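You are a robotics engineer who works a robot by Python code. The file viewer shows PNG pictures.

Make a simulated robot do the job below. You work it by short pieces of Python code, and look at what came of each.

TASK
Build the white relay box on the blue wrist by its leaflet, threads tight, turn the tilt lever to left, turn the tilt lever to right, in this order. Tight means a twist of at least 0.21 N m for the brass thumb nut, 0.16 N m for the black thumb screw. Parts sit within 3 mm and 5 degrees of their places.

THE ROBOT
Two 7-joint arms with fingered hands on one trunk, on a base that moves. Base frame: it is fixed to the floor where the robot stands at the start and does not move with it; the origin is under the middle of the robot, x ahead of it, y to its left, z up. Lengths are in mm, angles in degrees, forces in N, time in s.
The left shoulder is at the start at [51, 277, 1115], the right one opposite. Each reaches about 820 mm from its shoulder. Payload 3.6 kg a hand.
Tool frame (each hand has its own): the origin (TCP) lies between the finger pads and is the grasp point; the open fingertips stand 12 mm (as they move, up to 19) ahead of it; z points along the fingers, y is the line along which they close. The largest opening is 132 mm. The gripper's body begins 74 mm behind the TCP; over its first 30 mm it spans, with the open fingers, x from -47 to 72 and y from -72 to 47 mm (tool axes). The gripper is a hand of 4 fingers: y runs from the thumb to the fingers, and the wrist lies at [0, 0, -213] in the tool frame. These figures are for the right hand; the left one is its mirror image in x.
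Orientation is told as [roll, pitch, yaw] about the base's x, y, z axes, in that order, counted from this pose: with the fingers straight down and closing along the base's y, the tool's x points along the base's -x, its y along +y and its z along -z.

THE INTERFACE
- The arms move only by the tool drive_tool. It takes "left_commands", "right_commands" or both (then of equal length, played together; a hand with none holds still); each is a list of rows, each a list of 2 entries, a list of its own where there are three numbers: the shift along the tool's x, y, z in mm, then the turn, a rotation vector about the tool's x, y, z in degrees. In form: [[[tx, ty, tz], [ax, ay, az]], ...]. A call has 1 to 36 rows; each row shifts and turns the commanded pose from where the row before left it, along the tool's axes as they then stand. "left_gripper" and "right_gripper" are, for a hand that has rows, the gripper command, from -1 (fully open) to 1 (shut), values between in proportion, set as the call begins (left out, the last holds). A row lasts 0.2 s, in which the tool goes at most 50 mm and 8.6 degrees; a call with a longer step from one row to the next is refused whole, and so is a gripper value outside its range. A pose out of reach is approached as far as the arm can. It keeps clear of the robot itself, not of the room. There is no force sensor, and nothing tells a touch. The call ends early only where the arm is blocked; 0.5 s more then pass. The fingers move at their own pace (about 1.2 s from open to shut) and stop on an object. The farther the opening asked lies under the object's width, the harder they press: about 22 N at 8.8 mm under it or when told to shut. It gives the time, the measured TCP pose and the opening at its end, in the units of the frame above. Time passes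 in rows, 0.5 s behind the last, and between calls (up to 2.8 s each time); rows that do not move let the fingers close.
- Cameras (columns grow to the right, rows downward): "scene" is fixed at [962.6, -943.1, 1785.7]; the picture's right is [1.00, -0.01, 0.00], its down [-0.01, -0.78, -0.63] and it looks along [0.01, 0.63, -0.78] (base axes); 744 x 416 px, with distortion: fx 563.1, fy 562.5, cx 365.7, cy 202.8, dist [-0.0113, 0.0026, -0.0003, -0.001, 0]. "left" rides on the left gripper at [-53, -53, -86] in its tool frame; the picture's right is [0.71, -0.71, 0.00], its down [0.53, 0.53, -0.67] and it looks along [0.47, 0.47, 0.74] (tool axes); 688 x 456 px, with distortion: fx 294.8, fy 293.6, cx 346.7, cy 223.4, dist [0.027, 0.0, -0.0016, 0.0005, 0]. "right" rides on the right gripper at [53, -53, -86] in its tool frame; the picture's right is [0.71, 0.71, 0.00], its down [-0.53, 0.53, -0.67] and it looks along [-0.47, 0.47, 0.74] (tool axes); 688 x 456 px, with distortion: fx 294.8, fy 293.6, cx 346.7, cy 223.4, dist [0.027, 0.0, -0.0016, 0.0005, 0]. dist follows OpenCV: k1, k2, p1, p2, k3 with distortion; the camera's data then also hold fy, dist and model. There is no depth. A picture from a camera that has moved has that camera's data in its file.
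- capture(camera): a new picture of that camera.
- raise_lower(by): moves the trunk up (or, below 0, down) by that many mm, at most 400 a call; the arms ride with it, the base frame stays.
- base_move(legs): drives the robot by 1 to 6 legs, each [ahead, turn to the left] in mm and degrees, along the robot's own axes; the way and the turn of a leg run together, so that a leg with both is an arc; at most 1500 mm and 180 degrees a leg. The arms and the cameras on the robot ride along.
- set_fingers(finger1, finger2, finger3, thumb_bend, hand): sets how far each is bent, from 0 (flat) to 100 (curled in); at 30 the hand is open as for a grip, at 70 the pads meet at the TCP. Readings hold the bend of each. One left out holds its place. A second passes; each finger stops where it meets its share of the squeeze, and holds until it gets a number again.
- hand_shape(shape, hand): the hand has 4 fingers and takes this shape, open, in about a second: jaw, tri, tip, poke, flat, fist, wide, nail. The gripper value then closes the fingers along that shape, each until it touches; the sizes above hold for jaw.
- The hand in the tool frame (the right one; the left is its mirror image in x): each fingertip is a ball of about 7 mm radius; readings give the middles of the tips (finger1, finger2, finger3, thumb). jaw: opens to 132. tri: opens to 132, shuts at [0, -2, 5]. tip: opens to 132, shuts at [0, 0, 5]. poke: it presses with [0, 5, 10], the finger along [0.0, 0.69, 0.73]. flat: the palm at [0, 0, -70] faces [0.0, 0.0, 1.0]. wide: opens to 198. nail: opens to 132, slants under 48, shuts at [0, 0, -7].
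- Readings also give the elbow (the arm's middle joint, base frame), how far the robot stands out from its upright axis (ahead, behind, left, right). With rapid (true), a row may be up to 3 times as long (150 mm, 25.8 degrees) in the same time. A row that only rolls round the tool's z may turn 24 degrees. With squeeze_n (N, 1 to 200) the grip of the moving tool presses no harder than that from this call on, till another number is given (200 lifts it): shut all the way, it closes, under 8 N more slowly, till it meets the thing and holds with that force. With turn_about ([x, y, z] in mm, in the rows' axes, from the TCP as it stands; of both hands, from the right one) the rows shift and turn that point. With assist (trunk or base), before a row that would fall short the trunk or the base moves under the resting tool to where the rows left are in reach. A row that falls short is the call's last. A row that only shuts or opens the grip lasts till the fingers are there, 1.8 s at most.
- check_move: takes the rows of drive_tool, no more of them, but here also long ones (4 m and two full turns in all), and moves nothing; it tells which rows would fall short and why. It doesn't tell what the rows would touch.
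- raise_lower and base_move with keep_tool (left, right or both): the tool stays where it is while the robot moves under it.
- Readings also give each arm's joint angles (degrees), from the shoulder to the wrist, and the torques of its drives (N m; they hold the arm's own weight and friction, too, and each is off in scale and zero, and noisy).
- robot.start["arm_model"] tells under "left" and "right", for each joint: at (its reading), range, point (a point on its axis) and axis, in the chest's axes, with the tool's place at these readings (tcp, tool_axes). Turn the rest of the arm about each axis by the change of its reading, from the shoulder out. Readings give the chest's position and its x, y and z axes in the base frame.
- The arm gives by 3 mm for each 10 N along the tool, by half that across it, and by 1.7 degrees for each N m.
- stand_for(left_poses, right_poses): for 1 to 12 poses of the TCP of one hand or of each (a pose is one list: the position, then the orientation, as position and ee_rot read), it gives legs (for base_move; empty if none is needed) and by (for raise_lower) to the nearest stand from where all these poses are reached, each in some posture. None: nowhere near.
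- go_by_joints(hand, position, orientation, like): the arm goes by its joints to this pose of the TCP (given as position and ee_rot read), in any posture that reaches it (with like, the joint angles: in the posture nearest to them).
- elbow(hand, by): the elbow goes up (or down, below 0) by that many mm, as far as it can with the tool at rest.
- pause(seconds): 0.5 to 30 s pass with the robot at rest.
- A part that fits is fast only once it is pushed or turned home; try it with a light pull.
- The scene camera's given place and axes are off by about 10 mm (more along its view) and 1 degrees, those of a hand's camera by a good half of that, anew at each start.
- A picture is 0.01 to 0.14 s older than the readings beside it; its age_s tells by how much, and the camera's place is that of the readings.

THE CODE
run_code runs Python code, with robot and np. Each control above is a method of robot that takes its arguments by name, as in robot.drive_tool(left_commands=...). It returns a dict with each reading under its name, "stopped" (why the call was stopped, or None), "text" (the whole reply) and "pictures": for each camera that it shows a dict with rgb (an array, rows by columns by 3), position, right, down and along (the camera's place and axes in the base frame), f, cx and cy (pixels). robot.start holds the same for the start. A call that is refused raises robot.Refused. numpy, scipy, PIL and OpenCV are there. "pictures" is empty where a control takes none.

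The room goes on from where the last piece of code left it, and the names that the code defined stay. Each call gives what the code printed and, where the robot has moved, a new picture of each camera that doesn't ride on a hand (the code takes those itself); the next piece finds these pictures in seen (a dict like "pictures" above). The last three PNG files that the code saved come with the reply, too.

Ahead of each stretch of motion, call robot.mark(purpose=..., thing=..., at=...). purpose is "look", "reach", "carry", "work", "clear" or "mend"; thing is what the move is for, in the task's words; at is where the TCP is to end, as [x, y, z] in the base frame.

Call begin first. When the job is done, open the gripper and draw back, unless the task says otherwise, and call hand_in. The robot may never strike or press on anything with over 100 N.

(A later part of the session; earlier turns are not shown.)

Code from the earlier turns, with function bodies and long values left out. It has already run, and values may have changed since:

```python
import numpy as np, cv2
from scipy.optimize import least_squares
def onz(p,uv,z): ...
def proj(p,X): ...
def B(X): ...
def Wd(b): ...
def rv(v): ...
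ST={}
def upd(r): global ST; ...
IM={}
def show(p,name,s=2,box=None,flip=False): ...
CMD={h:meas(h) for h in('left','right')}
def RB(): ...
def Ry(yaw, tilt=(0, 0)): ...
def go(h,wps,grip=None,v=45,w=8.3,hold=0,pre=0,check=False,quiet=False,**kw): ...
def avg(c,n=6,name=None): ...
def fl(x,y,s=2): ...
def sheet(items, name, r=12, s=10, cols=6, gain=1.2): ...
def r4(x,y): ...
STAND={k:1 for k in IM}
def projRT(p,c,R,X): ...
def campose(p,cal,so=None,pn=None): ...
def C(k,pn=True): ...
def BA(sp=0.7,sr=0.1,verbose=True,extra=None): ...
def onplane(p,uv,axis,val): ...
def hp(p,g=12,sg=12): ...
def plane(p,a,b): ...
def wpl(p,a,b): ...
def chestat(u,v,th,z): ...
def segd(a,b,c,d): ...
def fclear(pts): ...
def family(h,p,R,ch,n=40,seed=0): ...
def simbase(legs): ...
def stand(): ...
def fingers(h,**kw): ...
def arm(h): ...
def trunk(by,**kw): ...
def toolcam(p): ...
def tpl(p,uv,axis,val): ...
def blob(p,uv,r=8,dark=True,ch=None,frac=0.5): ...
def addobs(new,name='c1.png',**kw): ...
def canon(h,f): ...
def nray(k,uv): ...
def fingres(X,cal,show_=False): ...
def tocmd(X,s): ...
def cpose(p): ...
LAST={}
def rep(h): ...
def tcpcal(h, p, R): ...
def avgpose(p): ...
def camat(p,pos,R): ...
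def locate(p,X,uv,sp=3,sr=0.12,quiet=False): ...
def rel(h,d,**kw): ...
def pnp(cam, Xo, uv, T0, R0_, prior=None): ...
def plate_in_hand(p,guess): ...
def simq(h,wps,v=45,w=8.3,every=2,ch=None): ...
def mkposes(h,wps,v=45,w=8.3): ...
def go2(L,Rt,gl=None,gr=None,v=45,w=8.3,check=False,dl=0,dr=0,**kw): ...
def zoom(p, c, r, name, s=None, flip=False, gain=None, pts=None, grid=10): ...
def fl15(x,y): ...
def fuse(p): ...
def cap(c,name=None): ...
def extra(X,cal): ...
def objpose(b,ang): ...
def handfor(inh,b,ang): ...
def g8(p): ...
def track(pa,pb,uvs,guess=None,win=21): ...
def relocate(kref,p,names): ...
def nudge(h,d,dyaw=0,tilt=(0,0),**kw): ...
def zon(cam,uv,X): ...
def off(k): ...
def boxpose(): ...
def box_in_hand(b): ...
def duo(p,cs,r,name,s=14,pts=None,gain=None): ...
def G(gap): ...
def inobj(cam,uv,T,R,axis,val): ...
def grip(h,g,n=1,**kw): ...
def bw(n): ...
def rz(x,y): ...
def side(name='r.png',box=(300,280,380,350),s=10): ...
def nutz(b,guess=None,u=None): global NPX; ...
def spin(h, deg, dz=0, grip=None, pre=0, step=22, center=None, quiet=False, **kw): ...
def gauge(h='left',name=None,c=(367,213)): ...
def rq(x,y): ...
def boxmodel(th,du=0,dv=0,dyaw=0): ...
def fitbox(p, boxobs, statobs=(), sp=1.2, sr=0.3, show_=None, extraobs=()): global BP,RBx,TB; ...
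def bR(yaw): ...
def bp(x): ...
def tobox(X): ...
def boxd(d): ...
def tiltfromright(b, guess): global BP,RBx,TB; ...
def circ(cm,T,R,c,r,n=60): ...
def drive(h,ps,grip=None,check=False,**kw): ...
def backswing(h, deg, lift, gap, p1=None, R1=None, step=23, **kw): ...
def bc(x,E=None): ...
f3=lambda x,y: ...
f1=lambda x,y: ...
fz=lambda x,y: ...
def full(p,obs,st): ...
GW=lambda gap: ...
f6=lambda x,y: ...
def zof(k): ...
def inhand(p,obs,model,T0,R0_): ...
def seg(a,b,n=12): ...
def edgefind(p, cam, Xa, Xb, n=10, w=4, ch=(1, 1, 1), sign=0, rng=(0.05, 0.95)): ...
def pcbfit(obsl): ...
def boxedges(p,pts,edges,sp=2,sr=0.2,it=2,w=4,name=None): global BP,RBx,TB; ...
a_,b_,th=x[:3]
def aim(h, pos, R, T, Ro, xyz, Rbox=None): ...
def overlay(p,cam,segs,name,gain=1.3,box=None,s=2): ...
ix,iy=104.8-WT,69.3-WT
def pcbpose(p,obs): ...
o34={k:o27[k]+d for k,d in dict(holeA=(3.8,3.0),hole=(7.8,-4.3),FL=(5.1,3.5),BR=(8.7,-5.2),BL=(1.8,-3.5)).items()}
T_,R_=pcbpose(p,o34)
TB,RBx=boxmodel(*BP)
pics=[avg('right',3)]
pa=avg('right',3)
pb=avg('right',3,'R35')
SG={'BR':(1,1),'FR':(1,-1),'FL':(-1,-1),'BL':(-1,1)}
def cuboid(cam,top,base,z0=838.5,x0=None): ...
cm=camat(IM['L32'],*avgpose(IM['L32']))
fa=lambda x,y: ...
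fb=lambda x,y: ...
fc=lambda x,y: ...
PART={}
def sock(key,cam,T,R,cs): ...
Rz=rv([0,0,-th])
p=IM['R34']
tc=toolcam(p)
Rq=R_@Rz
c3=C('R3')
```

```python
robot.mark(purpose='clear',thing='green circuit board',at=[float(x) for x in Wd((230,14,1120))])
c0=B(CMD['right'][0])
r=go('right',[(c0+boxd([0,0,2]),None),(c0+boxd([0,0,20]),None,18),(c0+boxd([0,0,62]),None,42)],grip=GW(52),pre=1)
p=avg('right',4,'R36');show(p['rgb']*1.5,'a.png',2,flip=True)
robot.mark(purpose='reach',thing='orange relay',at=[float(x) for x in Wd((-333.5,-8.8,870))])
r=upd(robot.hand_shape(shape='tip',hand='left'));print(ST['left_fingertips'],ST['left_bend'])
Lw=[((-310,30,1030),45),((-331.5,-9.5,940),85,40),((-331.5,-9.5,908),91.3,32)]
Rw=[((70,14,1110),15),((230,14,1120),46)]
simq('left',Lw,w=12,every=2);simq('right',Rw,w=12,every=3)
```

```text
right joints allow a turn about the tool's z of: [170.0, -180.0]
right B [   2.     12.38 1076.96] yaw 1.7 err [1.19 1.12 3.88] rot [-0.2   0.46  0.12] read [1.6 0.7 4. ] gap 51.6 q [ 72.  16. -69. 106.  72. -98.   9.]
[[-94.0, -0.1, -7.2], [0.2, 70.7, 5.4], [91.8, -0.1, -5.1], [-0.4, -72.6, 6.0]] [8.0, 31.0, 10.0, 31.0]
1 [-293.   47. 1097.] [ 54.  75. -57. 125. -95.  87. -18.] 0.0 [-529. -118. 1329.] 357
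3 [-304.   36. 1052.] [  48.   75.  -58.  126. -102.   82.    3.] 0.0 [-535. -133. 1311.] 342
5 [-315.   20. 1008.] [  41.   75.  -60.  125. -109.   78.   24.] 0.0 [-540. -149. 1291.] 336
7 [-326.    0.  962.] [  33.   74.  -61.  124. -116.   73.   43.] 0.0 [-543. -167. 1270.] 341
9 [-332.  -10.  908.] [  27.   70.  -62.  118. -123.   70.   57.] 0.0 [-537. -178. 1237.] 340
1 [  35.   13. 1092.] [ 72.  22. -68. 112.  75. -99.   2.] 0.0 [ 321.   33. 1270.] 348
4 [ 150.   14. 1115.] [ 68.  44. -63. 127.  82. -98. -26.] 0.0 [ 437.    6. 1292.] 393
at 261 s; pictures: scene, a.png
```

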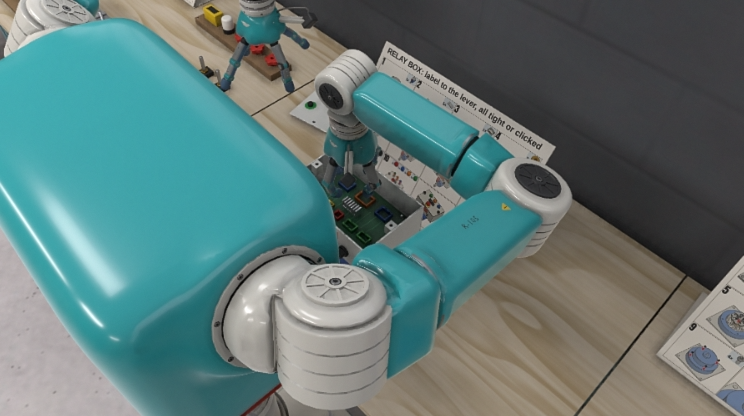

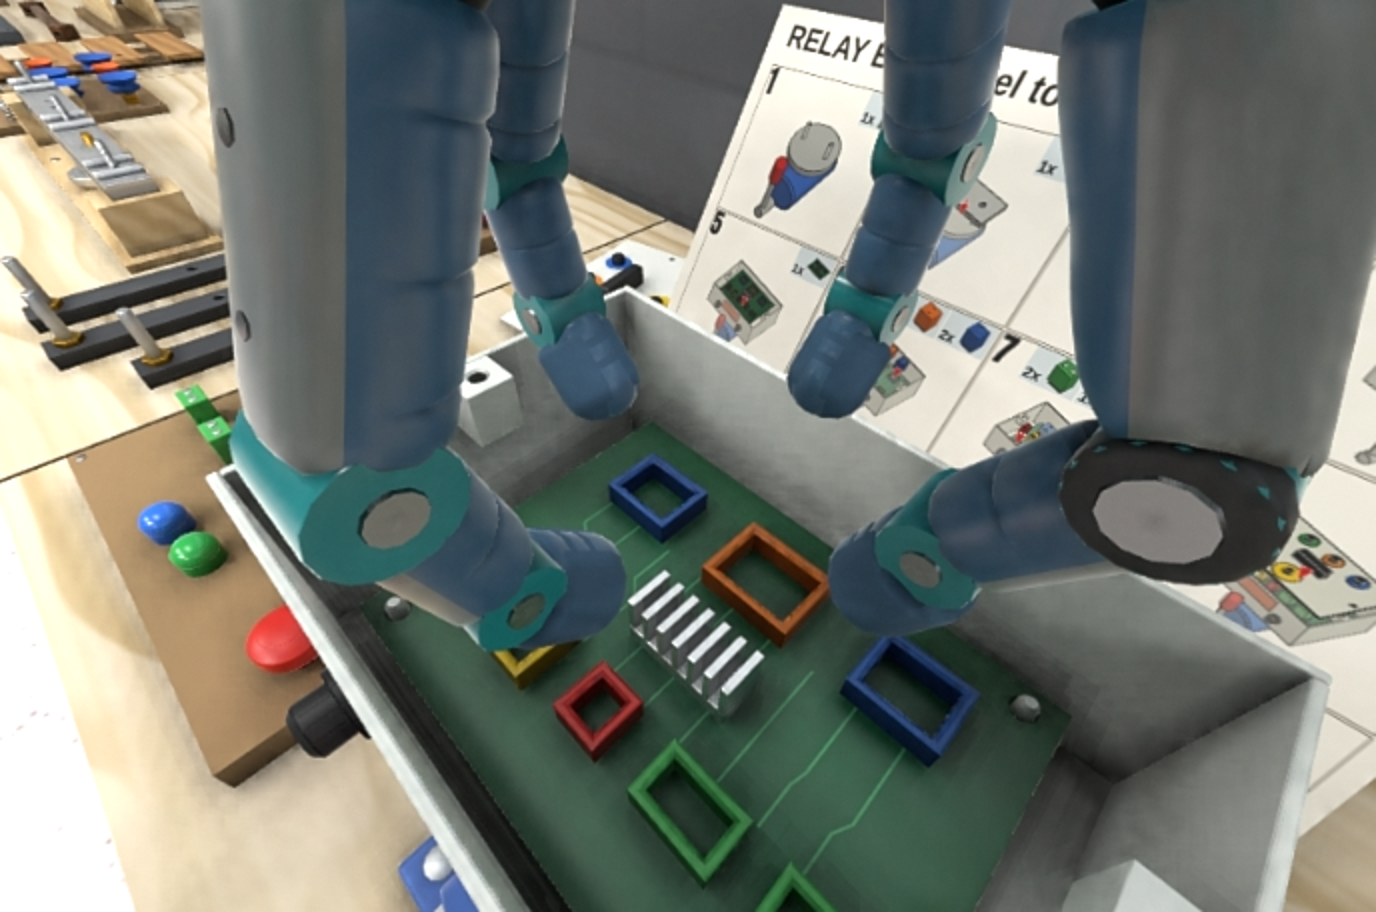

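```python
r=go2(Lw,Rw,gl=G(38),gr=GW(72),w=12,rapid=True);print(ST['left_fingertips'],ST['left_bend'])
p=avg('left',4,'L33');STAND['L33']=3;show(p['rgb']*1.3,'a.png',2,flip=True)
b=avg('right',4,'R37');STAND['R37']=3;show(b['rgb']*1.3,'b.png',2,flip=True)
```

```text
left joints allow a turn about the tool's z of: [270.0, -160.0]
right joints allow a turn about the tool's z of: [220.0, -120.0]
left B [-330.84  -10.24  910.44] yaw 91.3 err [ 0.66 -0.74  2.44] rot [0.17 0.15 0.01] read [ 0.6 -0.7  2.8] gap 37.9 q [  26.   70.  -60.  119. -124.   71.   58.]
right B [ 230.57   14.5  1123.58] yaw 46.0 err [0.57 0.5  3.58] rot [-0.07  0.27  0.  ] read [0.6 1.4 3.6] gap 71.3 q [ 66.  62. -62. 133.  86. -92. -52.]
[[-91.6, -0.3, -5.3], [0.2, 24.1, 5.0], [91.8, -0.2, -6.3], [0.2, -24.9, 6.0]] [9.0, 60.0, 9.0, 59.0]
at 263 s; pictures: scene, a.png, b.png
```

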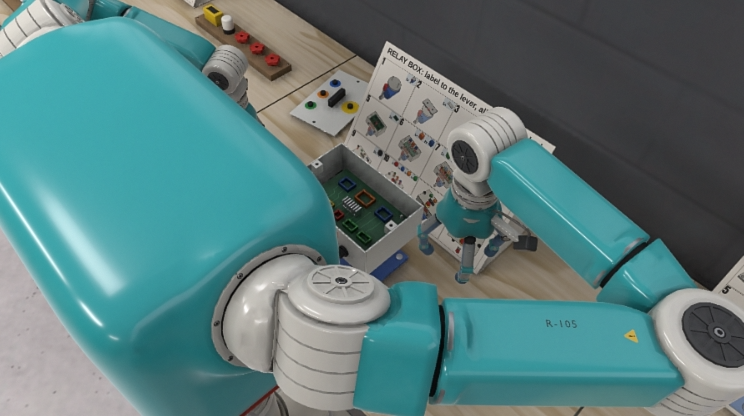

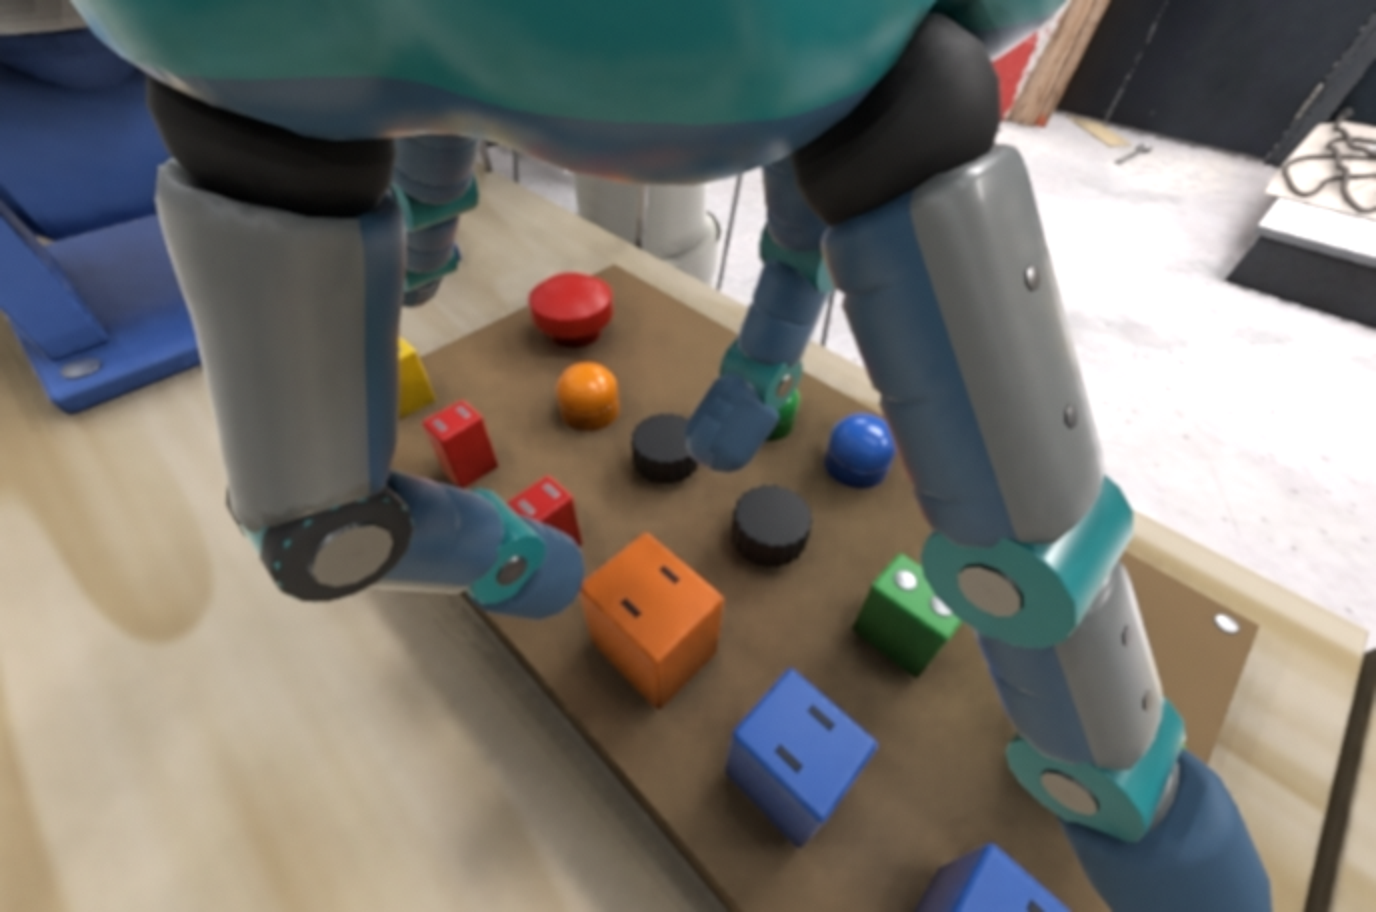

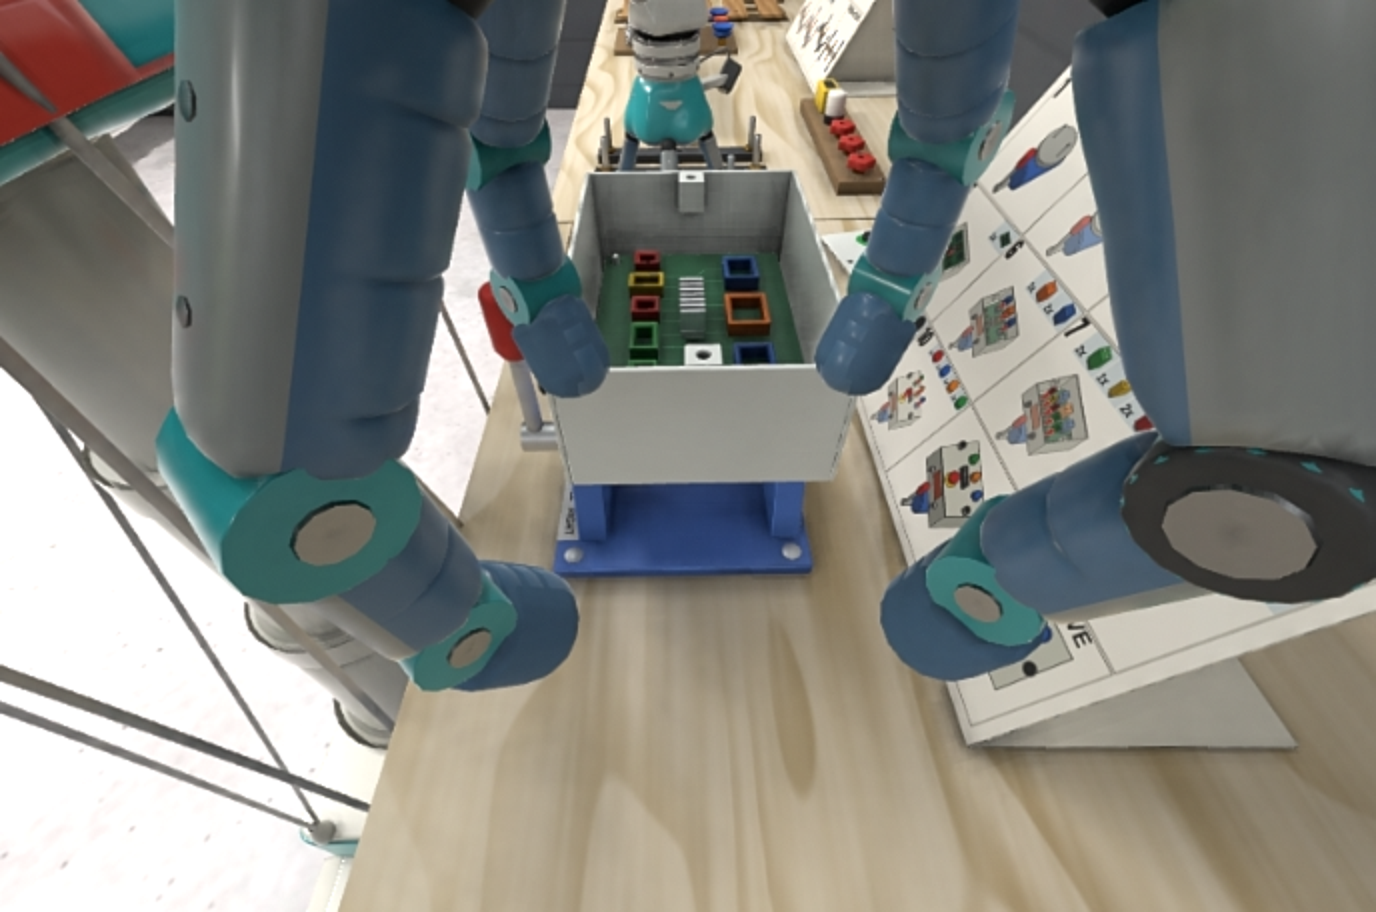

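```python
def edgepts(p,cam,segs,w=3,sp=5,thr=1.0):
    im=np.sqrt(np.asarray(p['rgb'],np.float32)+8)*8;s=np.arange(-w,w+.01,.25);out=[]
    for si,(Xa,Xb) in enumerate(segs):
        ua=proj(cam,[Xa,Xb]);L=np.linalg.norm(ua[1]-ua[0]);n=int(min(14,max(2,L/sp)));m=min(.3,3/max(L,1))
        ts=np.linspace(m,1-m,n);X=Xa+ts[:,None]*(Xb-Xa);u_=proj(cam,X);t=proj(cam,X+(Xb-Xa)*1e-3)-u_;t/=np.linalg.norm(t,axis=1)[:,None]+1e-12;nn=np.c_[-t[:,1],t[:,0]]
        for tt_,u0,tt,n0 in zip(ts,u_,t,nn):
            if not(4<u0[0]<im.shape[1]-4 and 4<u0[1]<im.shape[0]-4):continue
            P=u0+s[:,None,None]*n0+np.arange(-1.5,2,1)[None,:,None]*tt
            v=cv2.remap(im,P[...,0].astype(np.float32),P[...,1].astype(np.float32),cv2.INTER_CUBIC).mean(1)
            d=np.linalg.norm(np.gradient(v,axis=0),axis=1)*4;d=np.convolve(d,np.ones(5)/5,'same');i=d.argmax()
            if 2<i<len(s)-3 and d[i]>thr:
                k=(d[i-2]-d[i+2])/(2*(d[i-2]-2*d[i]+d[i+2])-1e-9)*0.5
                out.append((si,tt_,u0+(s[i]+k)*n0,n0,min(1,d[i]/6)))
    return out
def edgefit(p,cam,model,x0,sig,ws=(5,3,2),mask=None,name=None,r=50,camf=None,quiet=False):
    x=np.array(x0,float);x0=x.copy();sig=np.array(sig,float)
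    for w in ws:
        E=edgepts(p,camf(x) if camf else cam,model(x),w)
        if mask is not None:E=[e for e in E if not mask[int(e[2][1]+.5),int(e[2][0]+.5)]]
        si=np.array([e[0] for e in E]);tt=np.array([e[1] for e in E])[:,None];U=np.array([e[2] for e in E]);N=np.array([e[3] for e in E]);wt=np.array([e[4] for e in E])
        def res(x):
            S=np.array(model(x));return ((proj(camf(x) if camf else cam,S[si,0]*(1-tt)+S[si,1]*tt)-U)*N).sum(1)
        def f(x):
            r_=res(x)/0.6;return np.r_[wt*np.sign(r_)*np.sqrt(np.log1p(r_**2/1.5)*1.5),(x-x0)/sig]
        x=least_squares(f,x).x
    r_=res(x)
    if not quiet:print('fit',x.round(2),'n',len(E),'inl',(abs(r_)<.8).sum(),'rms %.2f'%np.sqrt(np.mean(r_[abs(r_)<.8]**2)))
    if name:
        c_=camf(x) if camf else cam;P=np.concatenate([proj(c_,seg(a,b,10)) for a,b in model(x)]);zoom(p,U.mean(0),r,name,s=int(400/r),pts=P)
    return x
def blocksegs(T,R,a,b,h,cpos,top=True,sides=True,base=True):
    # block with its top's centre at T, height h downwards; only the edges seen from cpos
    c=[T+R@[sx*a/2,sy*b/2,0] for sx,sy in((1,1),(1,-1),(-1,-1),(-1,1))];dn=-R[:,2]*h;S=[(c[i],c[(i+1)%4]) for i in range(4)] if top else []
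    nrm=[R[:,0],-R[:,1],-R[:,0],R[:,1]];vis=[(cpos-c[i])@nrm[i]>3 for i in range(4)]
    for i in range(4):
        if sides and (vis[i]!=vis[i-1]):S.append((c[i],c[i]+dn))
        if base and vis[i]:S.append((c[i]+dn,c[(i+1)%4]+dn))
    return S
def trayfit(p,x0,sig=(4,4,3,2,2,3),z0=838.5,name=None,ws=(6,3,2),cam=None,mask=None):
    cam=cam or camat(p,*avgpose(p));c0=np.array(cam['position'])
    def model(x):
        R=RB()@rv([0,0,np.radians(x[2])]);S0=blocksegs(Wd((x0[0],x0[1],z0+x0[5])),RB(),x0[3],x0[4],x0[5],c0)
        return blocksegs(Wd((x[0],x[1],z0+x[5])),R,x[3],x[4],x[5],c0+Wd((x[0],x[1],0))-Wd((x0[0],x0[1],0)))
    return edgefit(p,cam,model,x0,sig,ws,name=name,mask=mask)
p=IM['L33'];cm=camat(p,*avgpose(p))
o=B(onz(cm,fl(651,593),870.3));print(o);bl=B(onz(cm,fl(805,743),868));print(bl)
xo=trayfit(p,[o[0],o[1],1.3,27.4,23.2,31.8],name='a.png')
xb=trayfit(p,[bl[0],bl[1],1.3,22,20,29],name='b.png')
print(B(avgpose(p)[0]),'cmd',B(CMD['left'][0]))
```

```text
[-334.19   -8.64  870.3 ]
[-382.1    -9.66  868.  ]
fit [-333.62   -9.11    2.01   28.23   23.07   31.85] n 64 inl 61 rms 0.36
a.png px = (311,95) + xy/8
fit [-381.59  -10.18    2.03   23.48   19.73   31.23] n 55 inl 54 rms 0.20
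b.png px = (240,27) + xy/8
[-330.84  -10.24  910.44] cmd [-331.5   -9.5  908. ]
at 263 s; pictures: a.png, b.png
```

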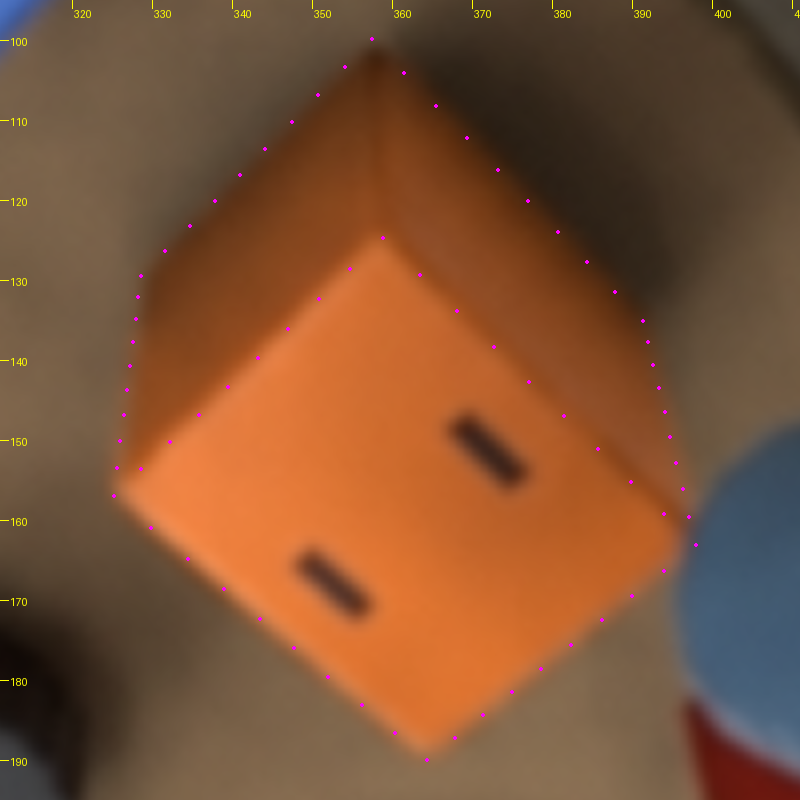

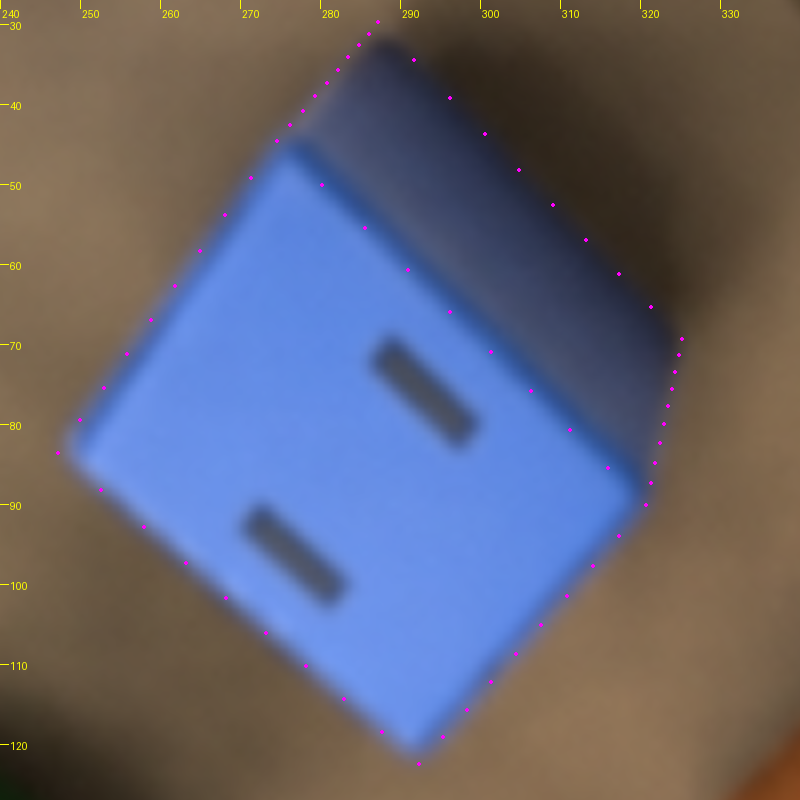

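```python
PART['orange']=xo;PART['blue1']=xb
def moveto(h,b,yaw=None,via=None,**kw):
    # correct from the last measured pose so that the hand truly arrives at b
    pos,R=avgpose(LAST[h]);c=B(CMD[h][0])+np.array(b,float)-B(pos)
    Rn=None if yaw is None else (yaw if isinstance(yaw,np.ndarray) else Ry(yaw))@R.T@CMD[h][1]
    w=[(c+[0,0,via],Rn)] if via else []
    return go(h,w+[(c,Rn)],**kw)
r=moveto('left',(xo[0],xo[1],871.3),90+xo[2],via=14,v=20)
r=grip('left',G(16),squeeze_n=10);rep('left')
p=avg('left',3,'L34')
robot.mark(purpose='carry',thing='orange relay',at=[float(x) for x in bw([0,30.6,-7])])
r=rel('left',[0,0,24],v=8)
p=avg('left',4,'L35');show(p['rgb']*1.3,'a.png',2,flip=True);zoom(p,(365,195),70,'b.png',s=6);print(ST['left_fingertips'])
```

```text
left joints allow a turn about the tool's z of: [270.0, -160.0]
left B [-334.61   -7.43  870.85] yaw 91.7 err [-0.33  0.95  1.99] rot [ 0.3   0.24 -0.26] read [-0.1  0.8  2.4] gap 38.7 q [  24.   66.  -62.  112. -127.   67.   56.]
left t 266.5 gap 23.0 [12.0, 65.0, 16.0, 63.0] [[-89.9, 0.0, -4.5], [0.1, 16.4, 3.2], [86.2, 0.4, -1.1], [0.3, -15.8, 4.2]]
left B [-334.39   -6.88  871.71] yaw 91.8 err [-0.12  1.49  2.85] rot [ 0.35  0.33 -0.21] read [-0.4  1.1  2.8] gap 23.0 q [  24.   66.  -62.  112. -127.   67.   56.]
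left joints allow a turn about the tool's z of: [270.0, -160.0]
left B [-334.81   -7.51  894.41] yaw 91.8 err [-0.53  0.86  1.55] rot [ 0.28  0.24 -0.24] read [0.3 0.6 1.9] gap 23.1 q [  25.   68.  -60.  116. -125.   69.   56.]
b.png px = (295,125) + xy/6
[[-75.7, 0.3, 4.2], [0.1, 16.4, 3.2], [76.3, 0.2, 3.9], [0.3, -15.8, 4.2]]
at 268 s; pictures: scene, a.png, b.png
```

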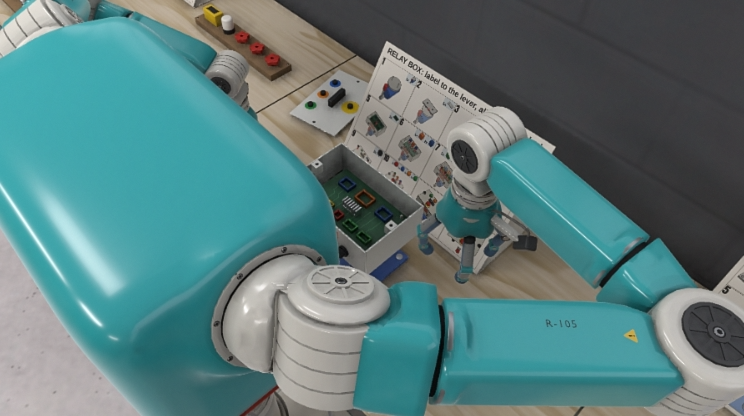

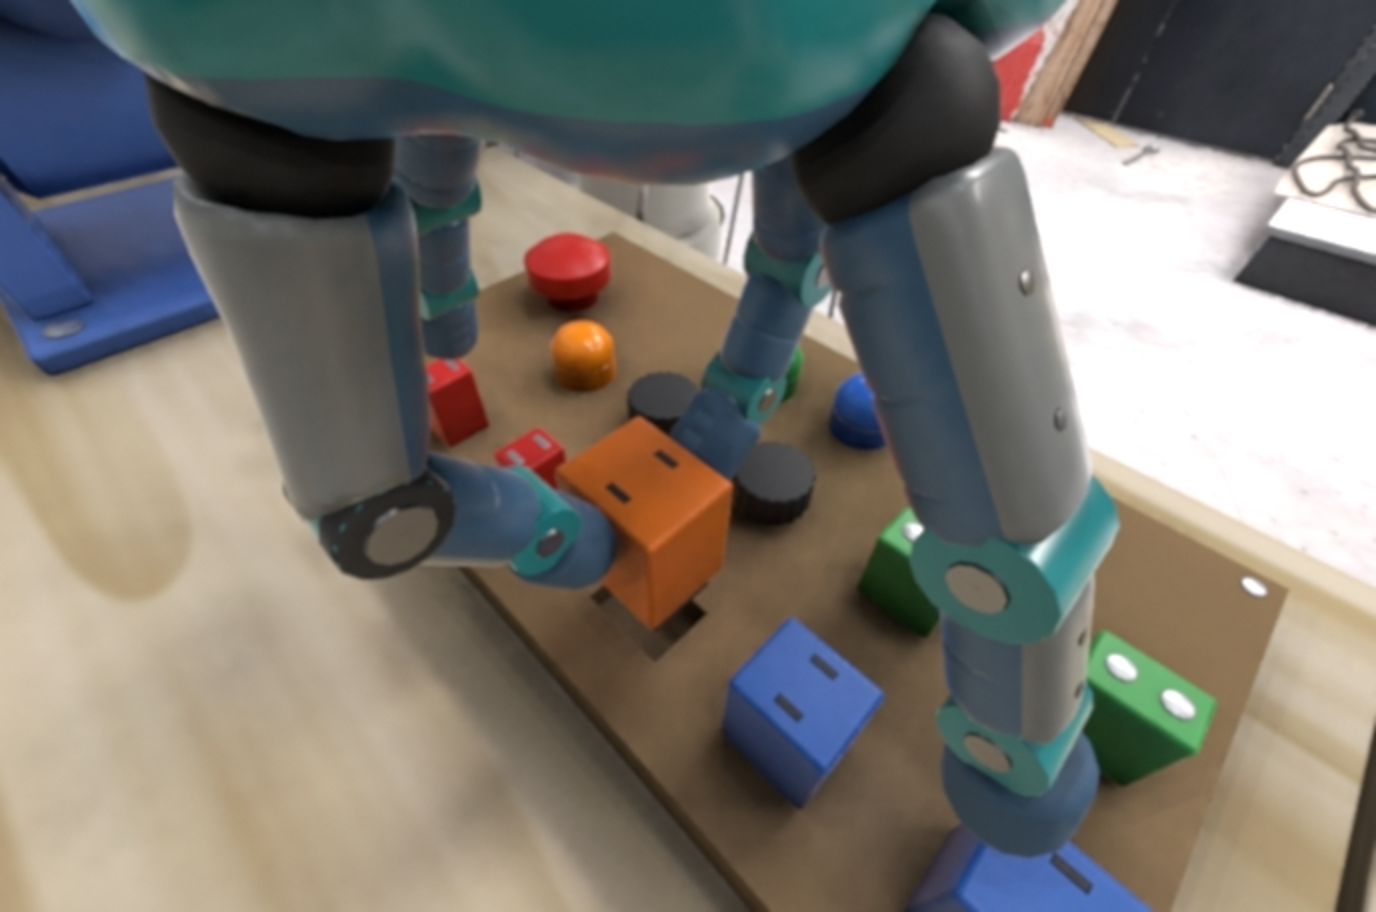

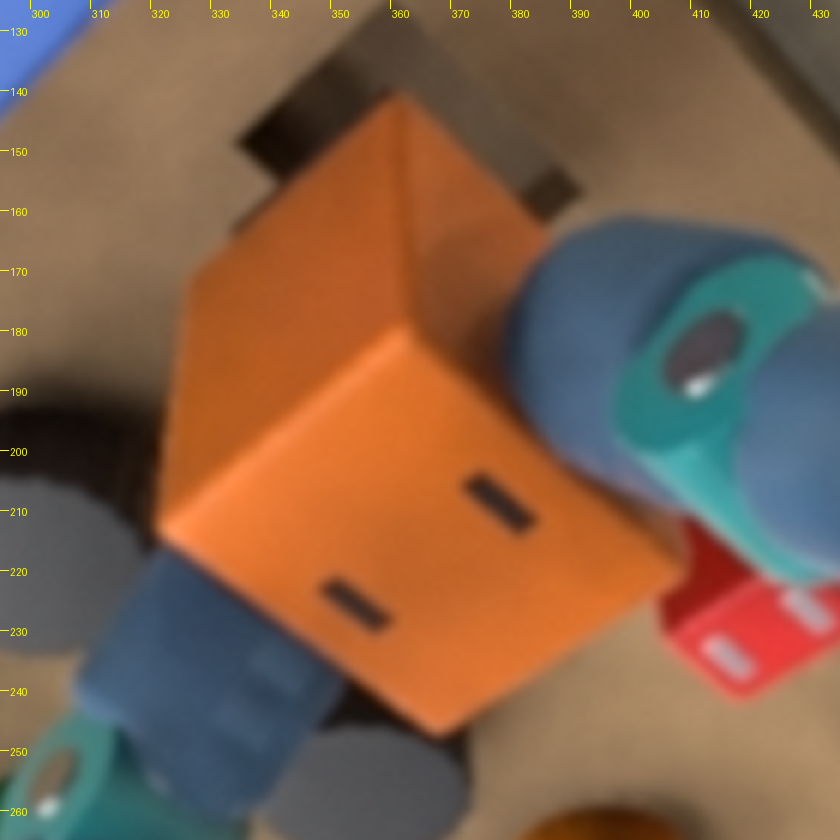

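```python
def heldfit(p,dims,yaw0,x0=(0,0,0,0,0,0),sig=(3,3,3,3,3,3),name=None,ws=(7,3,2),mask=None,**kw):
    # block in the tool frame: top centre, turn from square; yaw0 = hand's yaw relative to the block
    tc=toolcam(p);R00=Ry(yaw0).T@RB();c0=np.array(tc['position'])
    def model(x): return blocksegs(np.array(x[:3]),rv(np.radians(x[3:]))@R00,*dims,c0)
    x=edgefit(p,tc,model,x0,sig,ws,name=name,mask=mask,r=60,**kw);return x[:3].copy(),rv(np.radians(x[3:]))@R00,x
def fingermask(p):
    a=np.asarray(p['rgb'],np.float32);s=a.sum(2)+1;r_,g_,b_=a[...,0]/s,a[...,1]/s,a[...,2]/s
    m=((r_<0.29)&(r_>0.17)&(b_>0.37)&(b_<0.47)&(g_>0.29))|((r_<0.24)&(g_>0.36)&(b_>0.33))
    return cv2.dilate(cv2.morphologyEx(m.astype(np.uint8),cv2.MORPH_OPEN,np.ones((5,5),np.uint8)),np.ones((5,5),np.uint8))>0
DIM={'orange':(28.2,23.1,31.85),'blue':(23.5,19.7,31.3)}
To,Ro,xh=heldfit(IM['L35'],DIM['orange'],90,name='b.png')
SOCK={'orange':(-0.3,30.6,31.9,24.9)}
EL=np.array([-0.5,0.8,1.8])
tg=bp([-0.3,30.6,10])-EL
Lw=[((-325,2,975),None,40),((-265,25,1058),None),((-165,38,1093),None),((-55,44,1094),bR(90)),(tg+[-6,0,28],bR(90),35),(tg,bR(90),16)]
simq('left',Lw,every=2)
r=go('left',Lw)
p=avg('left',4,'L36');STAND['L36']=3;show(p['rgb']*1.5,'a.png',2,flip=True);print(ST['left_fingertips'])
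```

```text
fit [-0.39  0.77 -0.23  0.78  1.03 -0.72] n 67 inl 59 rms 0.30
b.png px = (300,138) + xy/6
Traceback (most recent call last):
  File "code159", line 16, in <module>
    simq('left',Lw,every=2)
    ~~~~^^^^^^^^^^^^^^^^^^^
  File "code40", line 4, in simq
    for i,(p_,R_) in enumerate(path(*CMD[h],[(Wd(x[0]),x[1] if isinstance(x[1],np.ndarray) else Ry(x[1]),*x[2:]) for x in wps],v,w)):
                                                                                                ~~^^^^^^
  File "code8", line 10, in Ry
    return rv(RB()@np.radians([tilt[0],tilt[1],0]))@Rrpy([0,0,ANG+yaw])
                                                              ~~~^~~~
TypeError: unsupported operand type(s) for +: 'float' and 'NoneType'
at 268 s; pictures: b.png
```

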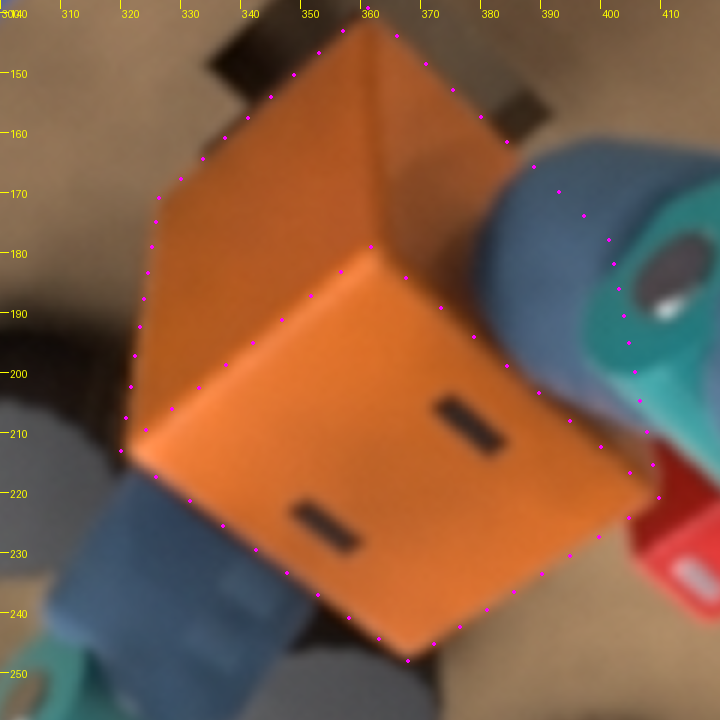

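```python
Lw=[((-325,2,975),92,40),((-265,25,1058),92),((-165,38,1093),92),((-55,44,1094),bR(90)),(tg+[-6,0,28],bR(90),35),(tg,bR(90),16)]
simq('left',Lw,every=3)
r=go('left',Lw)
p=avg('left',4,'L36');STAND['L36']=3;show(p['rgb']*1.5,'a.png',2,flip=True);print(ST['left_fingertips'])
```

```text
1 [-331.   -5.  920.] [  27.   70.  -59.  119. -121.   72.   57.] 0.0 [-538. -179. 1238.] 337
4 [-305.   10. 1003.] [  35.   72.  -54.  127. -112.   82.   62.] 0.0 [-538. -155. 1267.] 341
7 [-232.   29. 1070.] [  48.   61.  -53.  128. -105.   95.   74.] 0.0 [-496.  -88. 1264.] 350
10 [-128.   40. 1093.] [  59.   42.  -57.  122. -104.  102.   86.] 0.0 [-407.  -17. 1252.] 350
13 [ -32.   44. 1084.] [  65.   26.  -62.  110. -108.  102.   92.] 0.0 [-316.   14. 1243.] 320
16 [  -2.   43. 1045.] [  64.   20.  -66.  103. -113.   98.   91.] 0.3 [-289.   11. 1226.] 310
left joints allow a turn about the tool's z of: [270.0, -90.0]
left B [  -2.51   42.78 1046.45] yaw 91.8 err [-0.31 -0.5   1.35] rot [ 0.4   0.07 -0.09] read [ 0.5 -1.   1.6] gap 23.1 q [  67.   22.  -69.  104. -110.   95.   93.]
[[-74.4, -0.8, 3.8], [0.1, 16.7, 4.2], [74.4, 0.0, 3.6], [0.3, -15.8, 4.2]]
at 271 s; pictures: scene, a.png
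```

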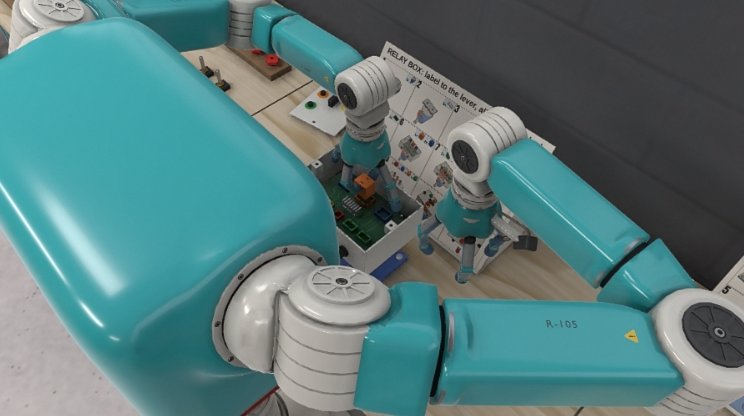

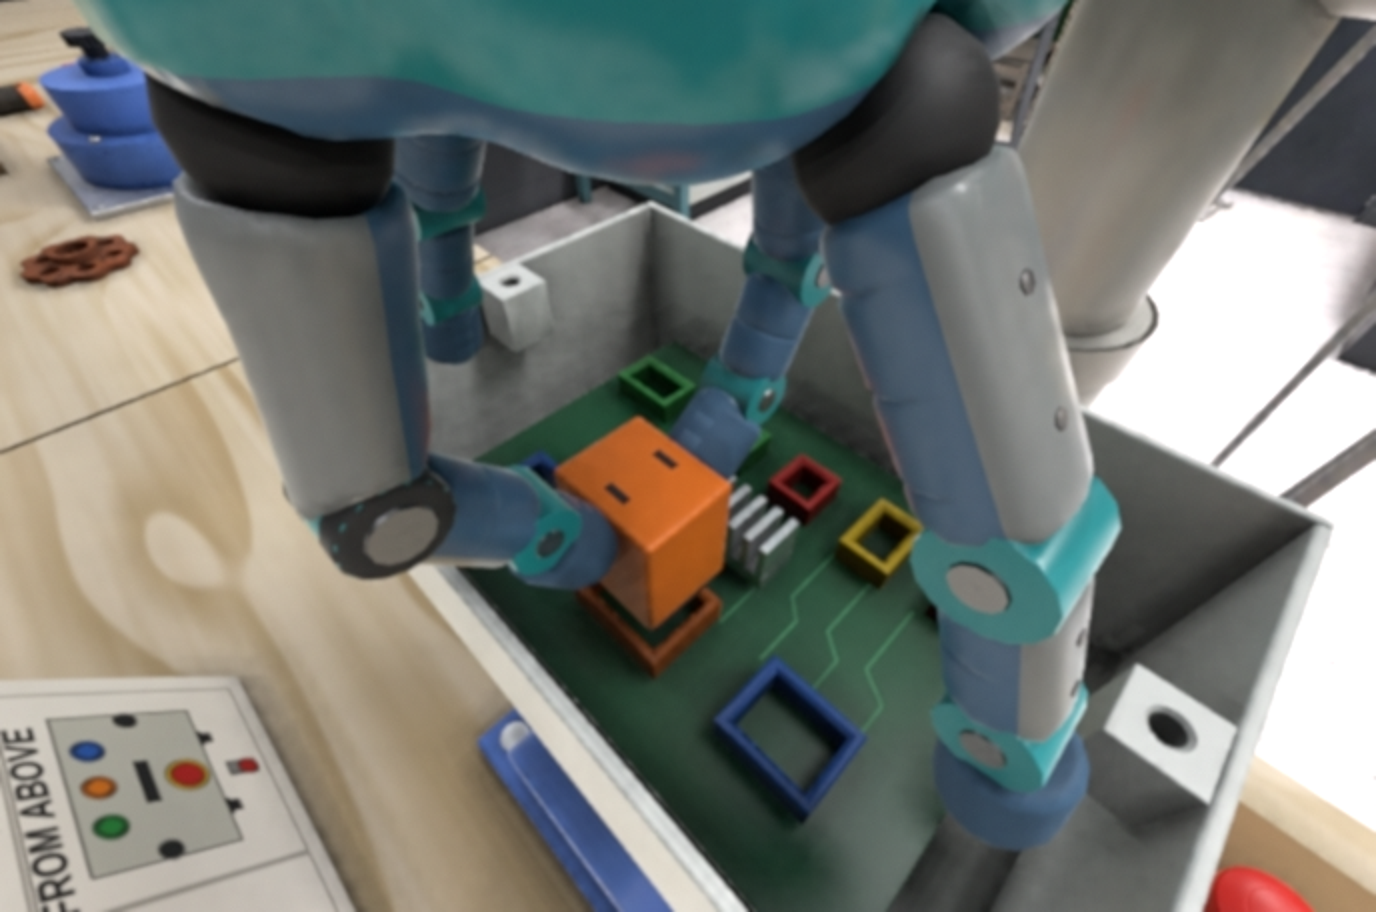

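```python
ZB=-47.4;ZS=ZB+8
p=IM['R36'];BPS=np.array([0.5,0.3,0.3,0.3])
obs=[([-80.84,59.23,ZB],np.array(fl(652,423))),([80.84,59.23,ZB],np.array(fl(1071,716))),('boxFR',fl(1330,679)),('boxBL',fl(206,478)),('boxBR',fl(626,287)),('bossB',blob(p,fl(478,377),r=8)),([ix,iy,-72.6],fl(1112,783))]
pos36,R36=fitbox(p,obs,sp=2,sr=0.25,show_='a.png');cm=camat(p,pos36,R36);print(tobox(pos36))
SOCK={'orange':[-0.3,30.6,31.9,24.9],'blueL':[-48.5,30.4,26.3,21.6],'blueR':[48.5,30.4,26.3,21.6],'redM':[-6.6,-30.7,15.5,16.8],'green1':[25.9,-30.7,24.7,15.6],'green2':[60.5,-30.7,24.7,15.6],'yellow':[-35,-30.7,16,22],'redL':[-63,-30.7,15.5,16.8]}
def socksegs(x,c0,T=None,R=None):
    T=TB if T is None else T;R=RBx if R is None else R
    return blocksegs(T+R@[x[0],x[1],ZS],R,x[2],x[3],8,c0+R@[x[0]-x[-2],x[1]-x[-1],0] if len(x)>4 else c0)
def sockfit(p,cm,k,sig=(2,2,1,1),name=None,ws=(5,2.5,1.5),mask=None):
    x0=list(SOCK[k]);c0=np.array(cm['position']);print(k,end=' ')
    return edgefit(p,cm,lambda x:socksegs(np.r_[x,x0[:2]],c0),x0,sig,ws,name=name,mask=mask)
fm=fingermask(p)
for k in ['orange','blueL','blueR','redM','green1']: SOCK[k]=sockfit(p,cm,k,ws=(3,2,1.5),mask=None)
overlay(p,cm,[seg(a,b,8) for k in SOCK for a,b in socksegs(SOCK[k],np.array(cm['position']))],'b.png',gain=1.8,box=(170,0,470,250),s=4)
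```

```text
box tilt,du,dv,dyaw [-0.03  0.22 -0.37  0.13] hand shift [-1.7   0.06 -0.06] [ 0.06 -0.02 -0.03] res [ 0.2 -0.3  2.4  0.5 -0.8  0.3 -0.1 -0.2  0.3  1.1 -0.8 -0.4  0.4 -0.9]
[ 1.04 -1.12 40.  ]
orange fit [-0.98 31.89 31.9  25.12] n 44 inl 44 rms 0.19
blueL fit [-49.31  31.84  26.95  21.76] n 38 inl 38 rms 0.26
blueR fit [47.68 31.75 26.3  22.12] n 47 inl 47 rms 0.31
redM fit [ -7.34 -30.03  15.88  16.36] n 34 inl 34 rms 0.30
green1 fit [ 25.01 -30.15  24.67  15.47] n 56 inl 55 rms 0.32
at 271 s; pictures: a.png, b.png
```

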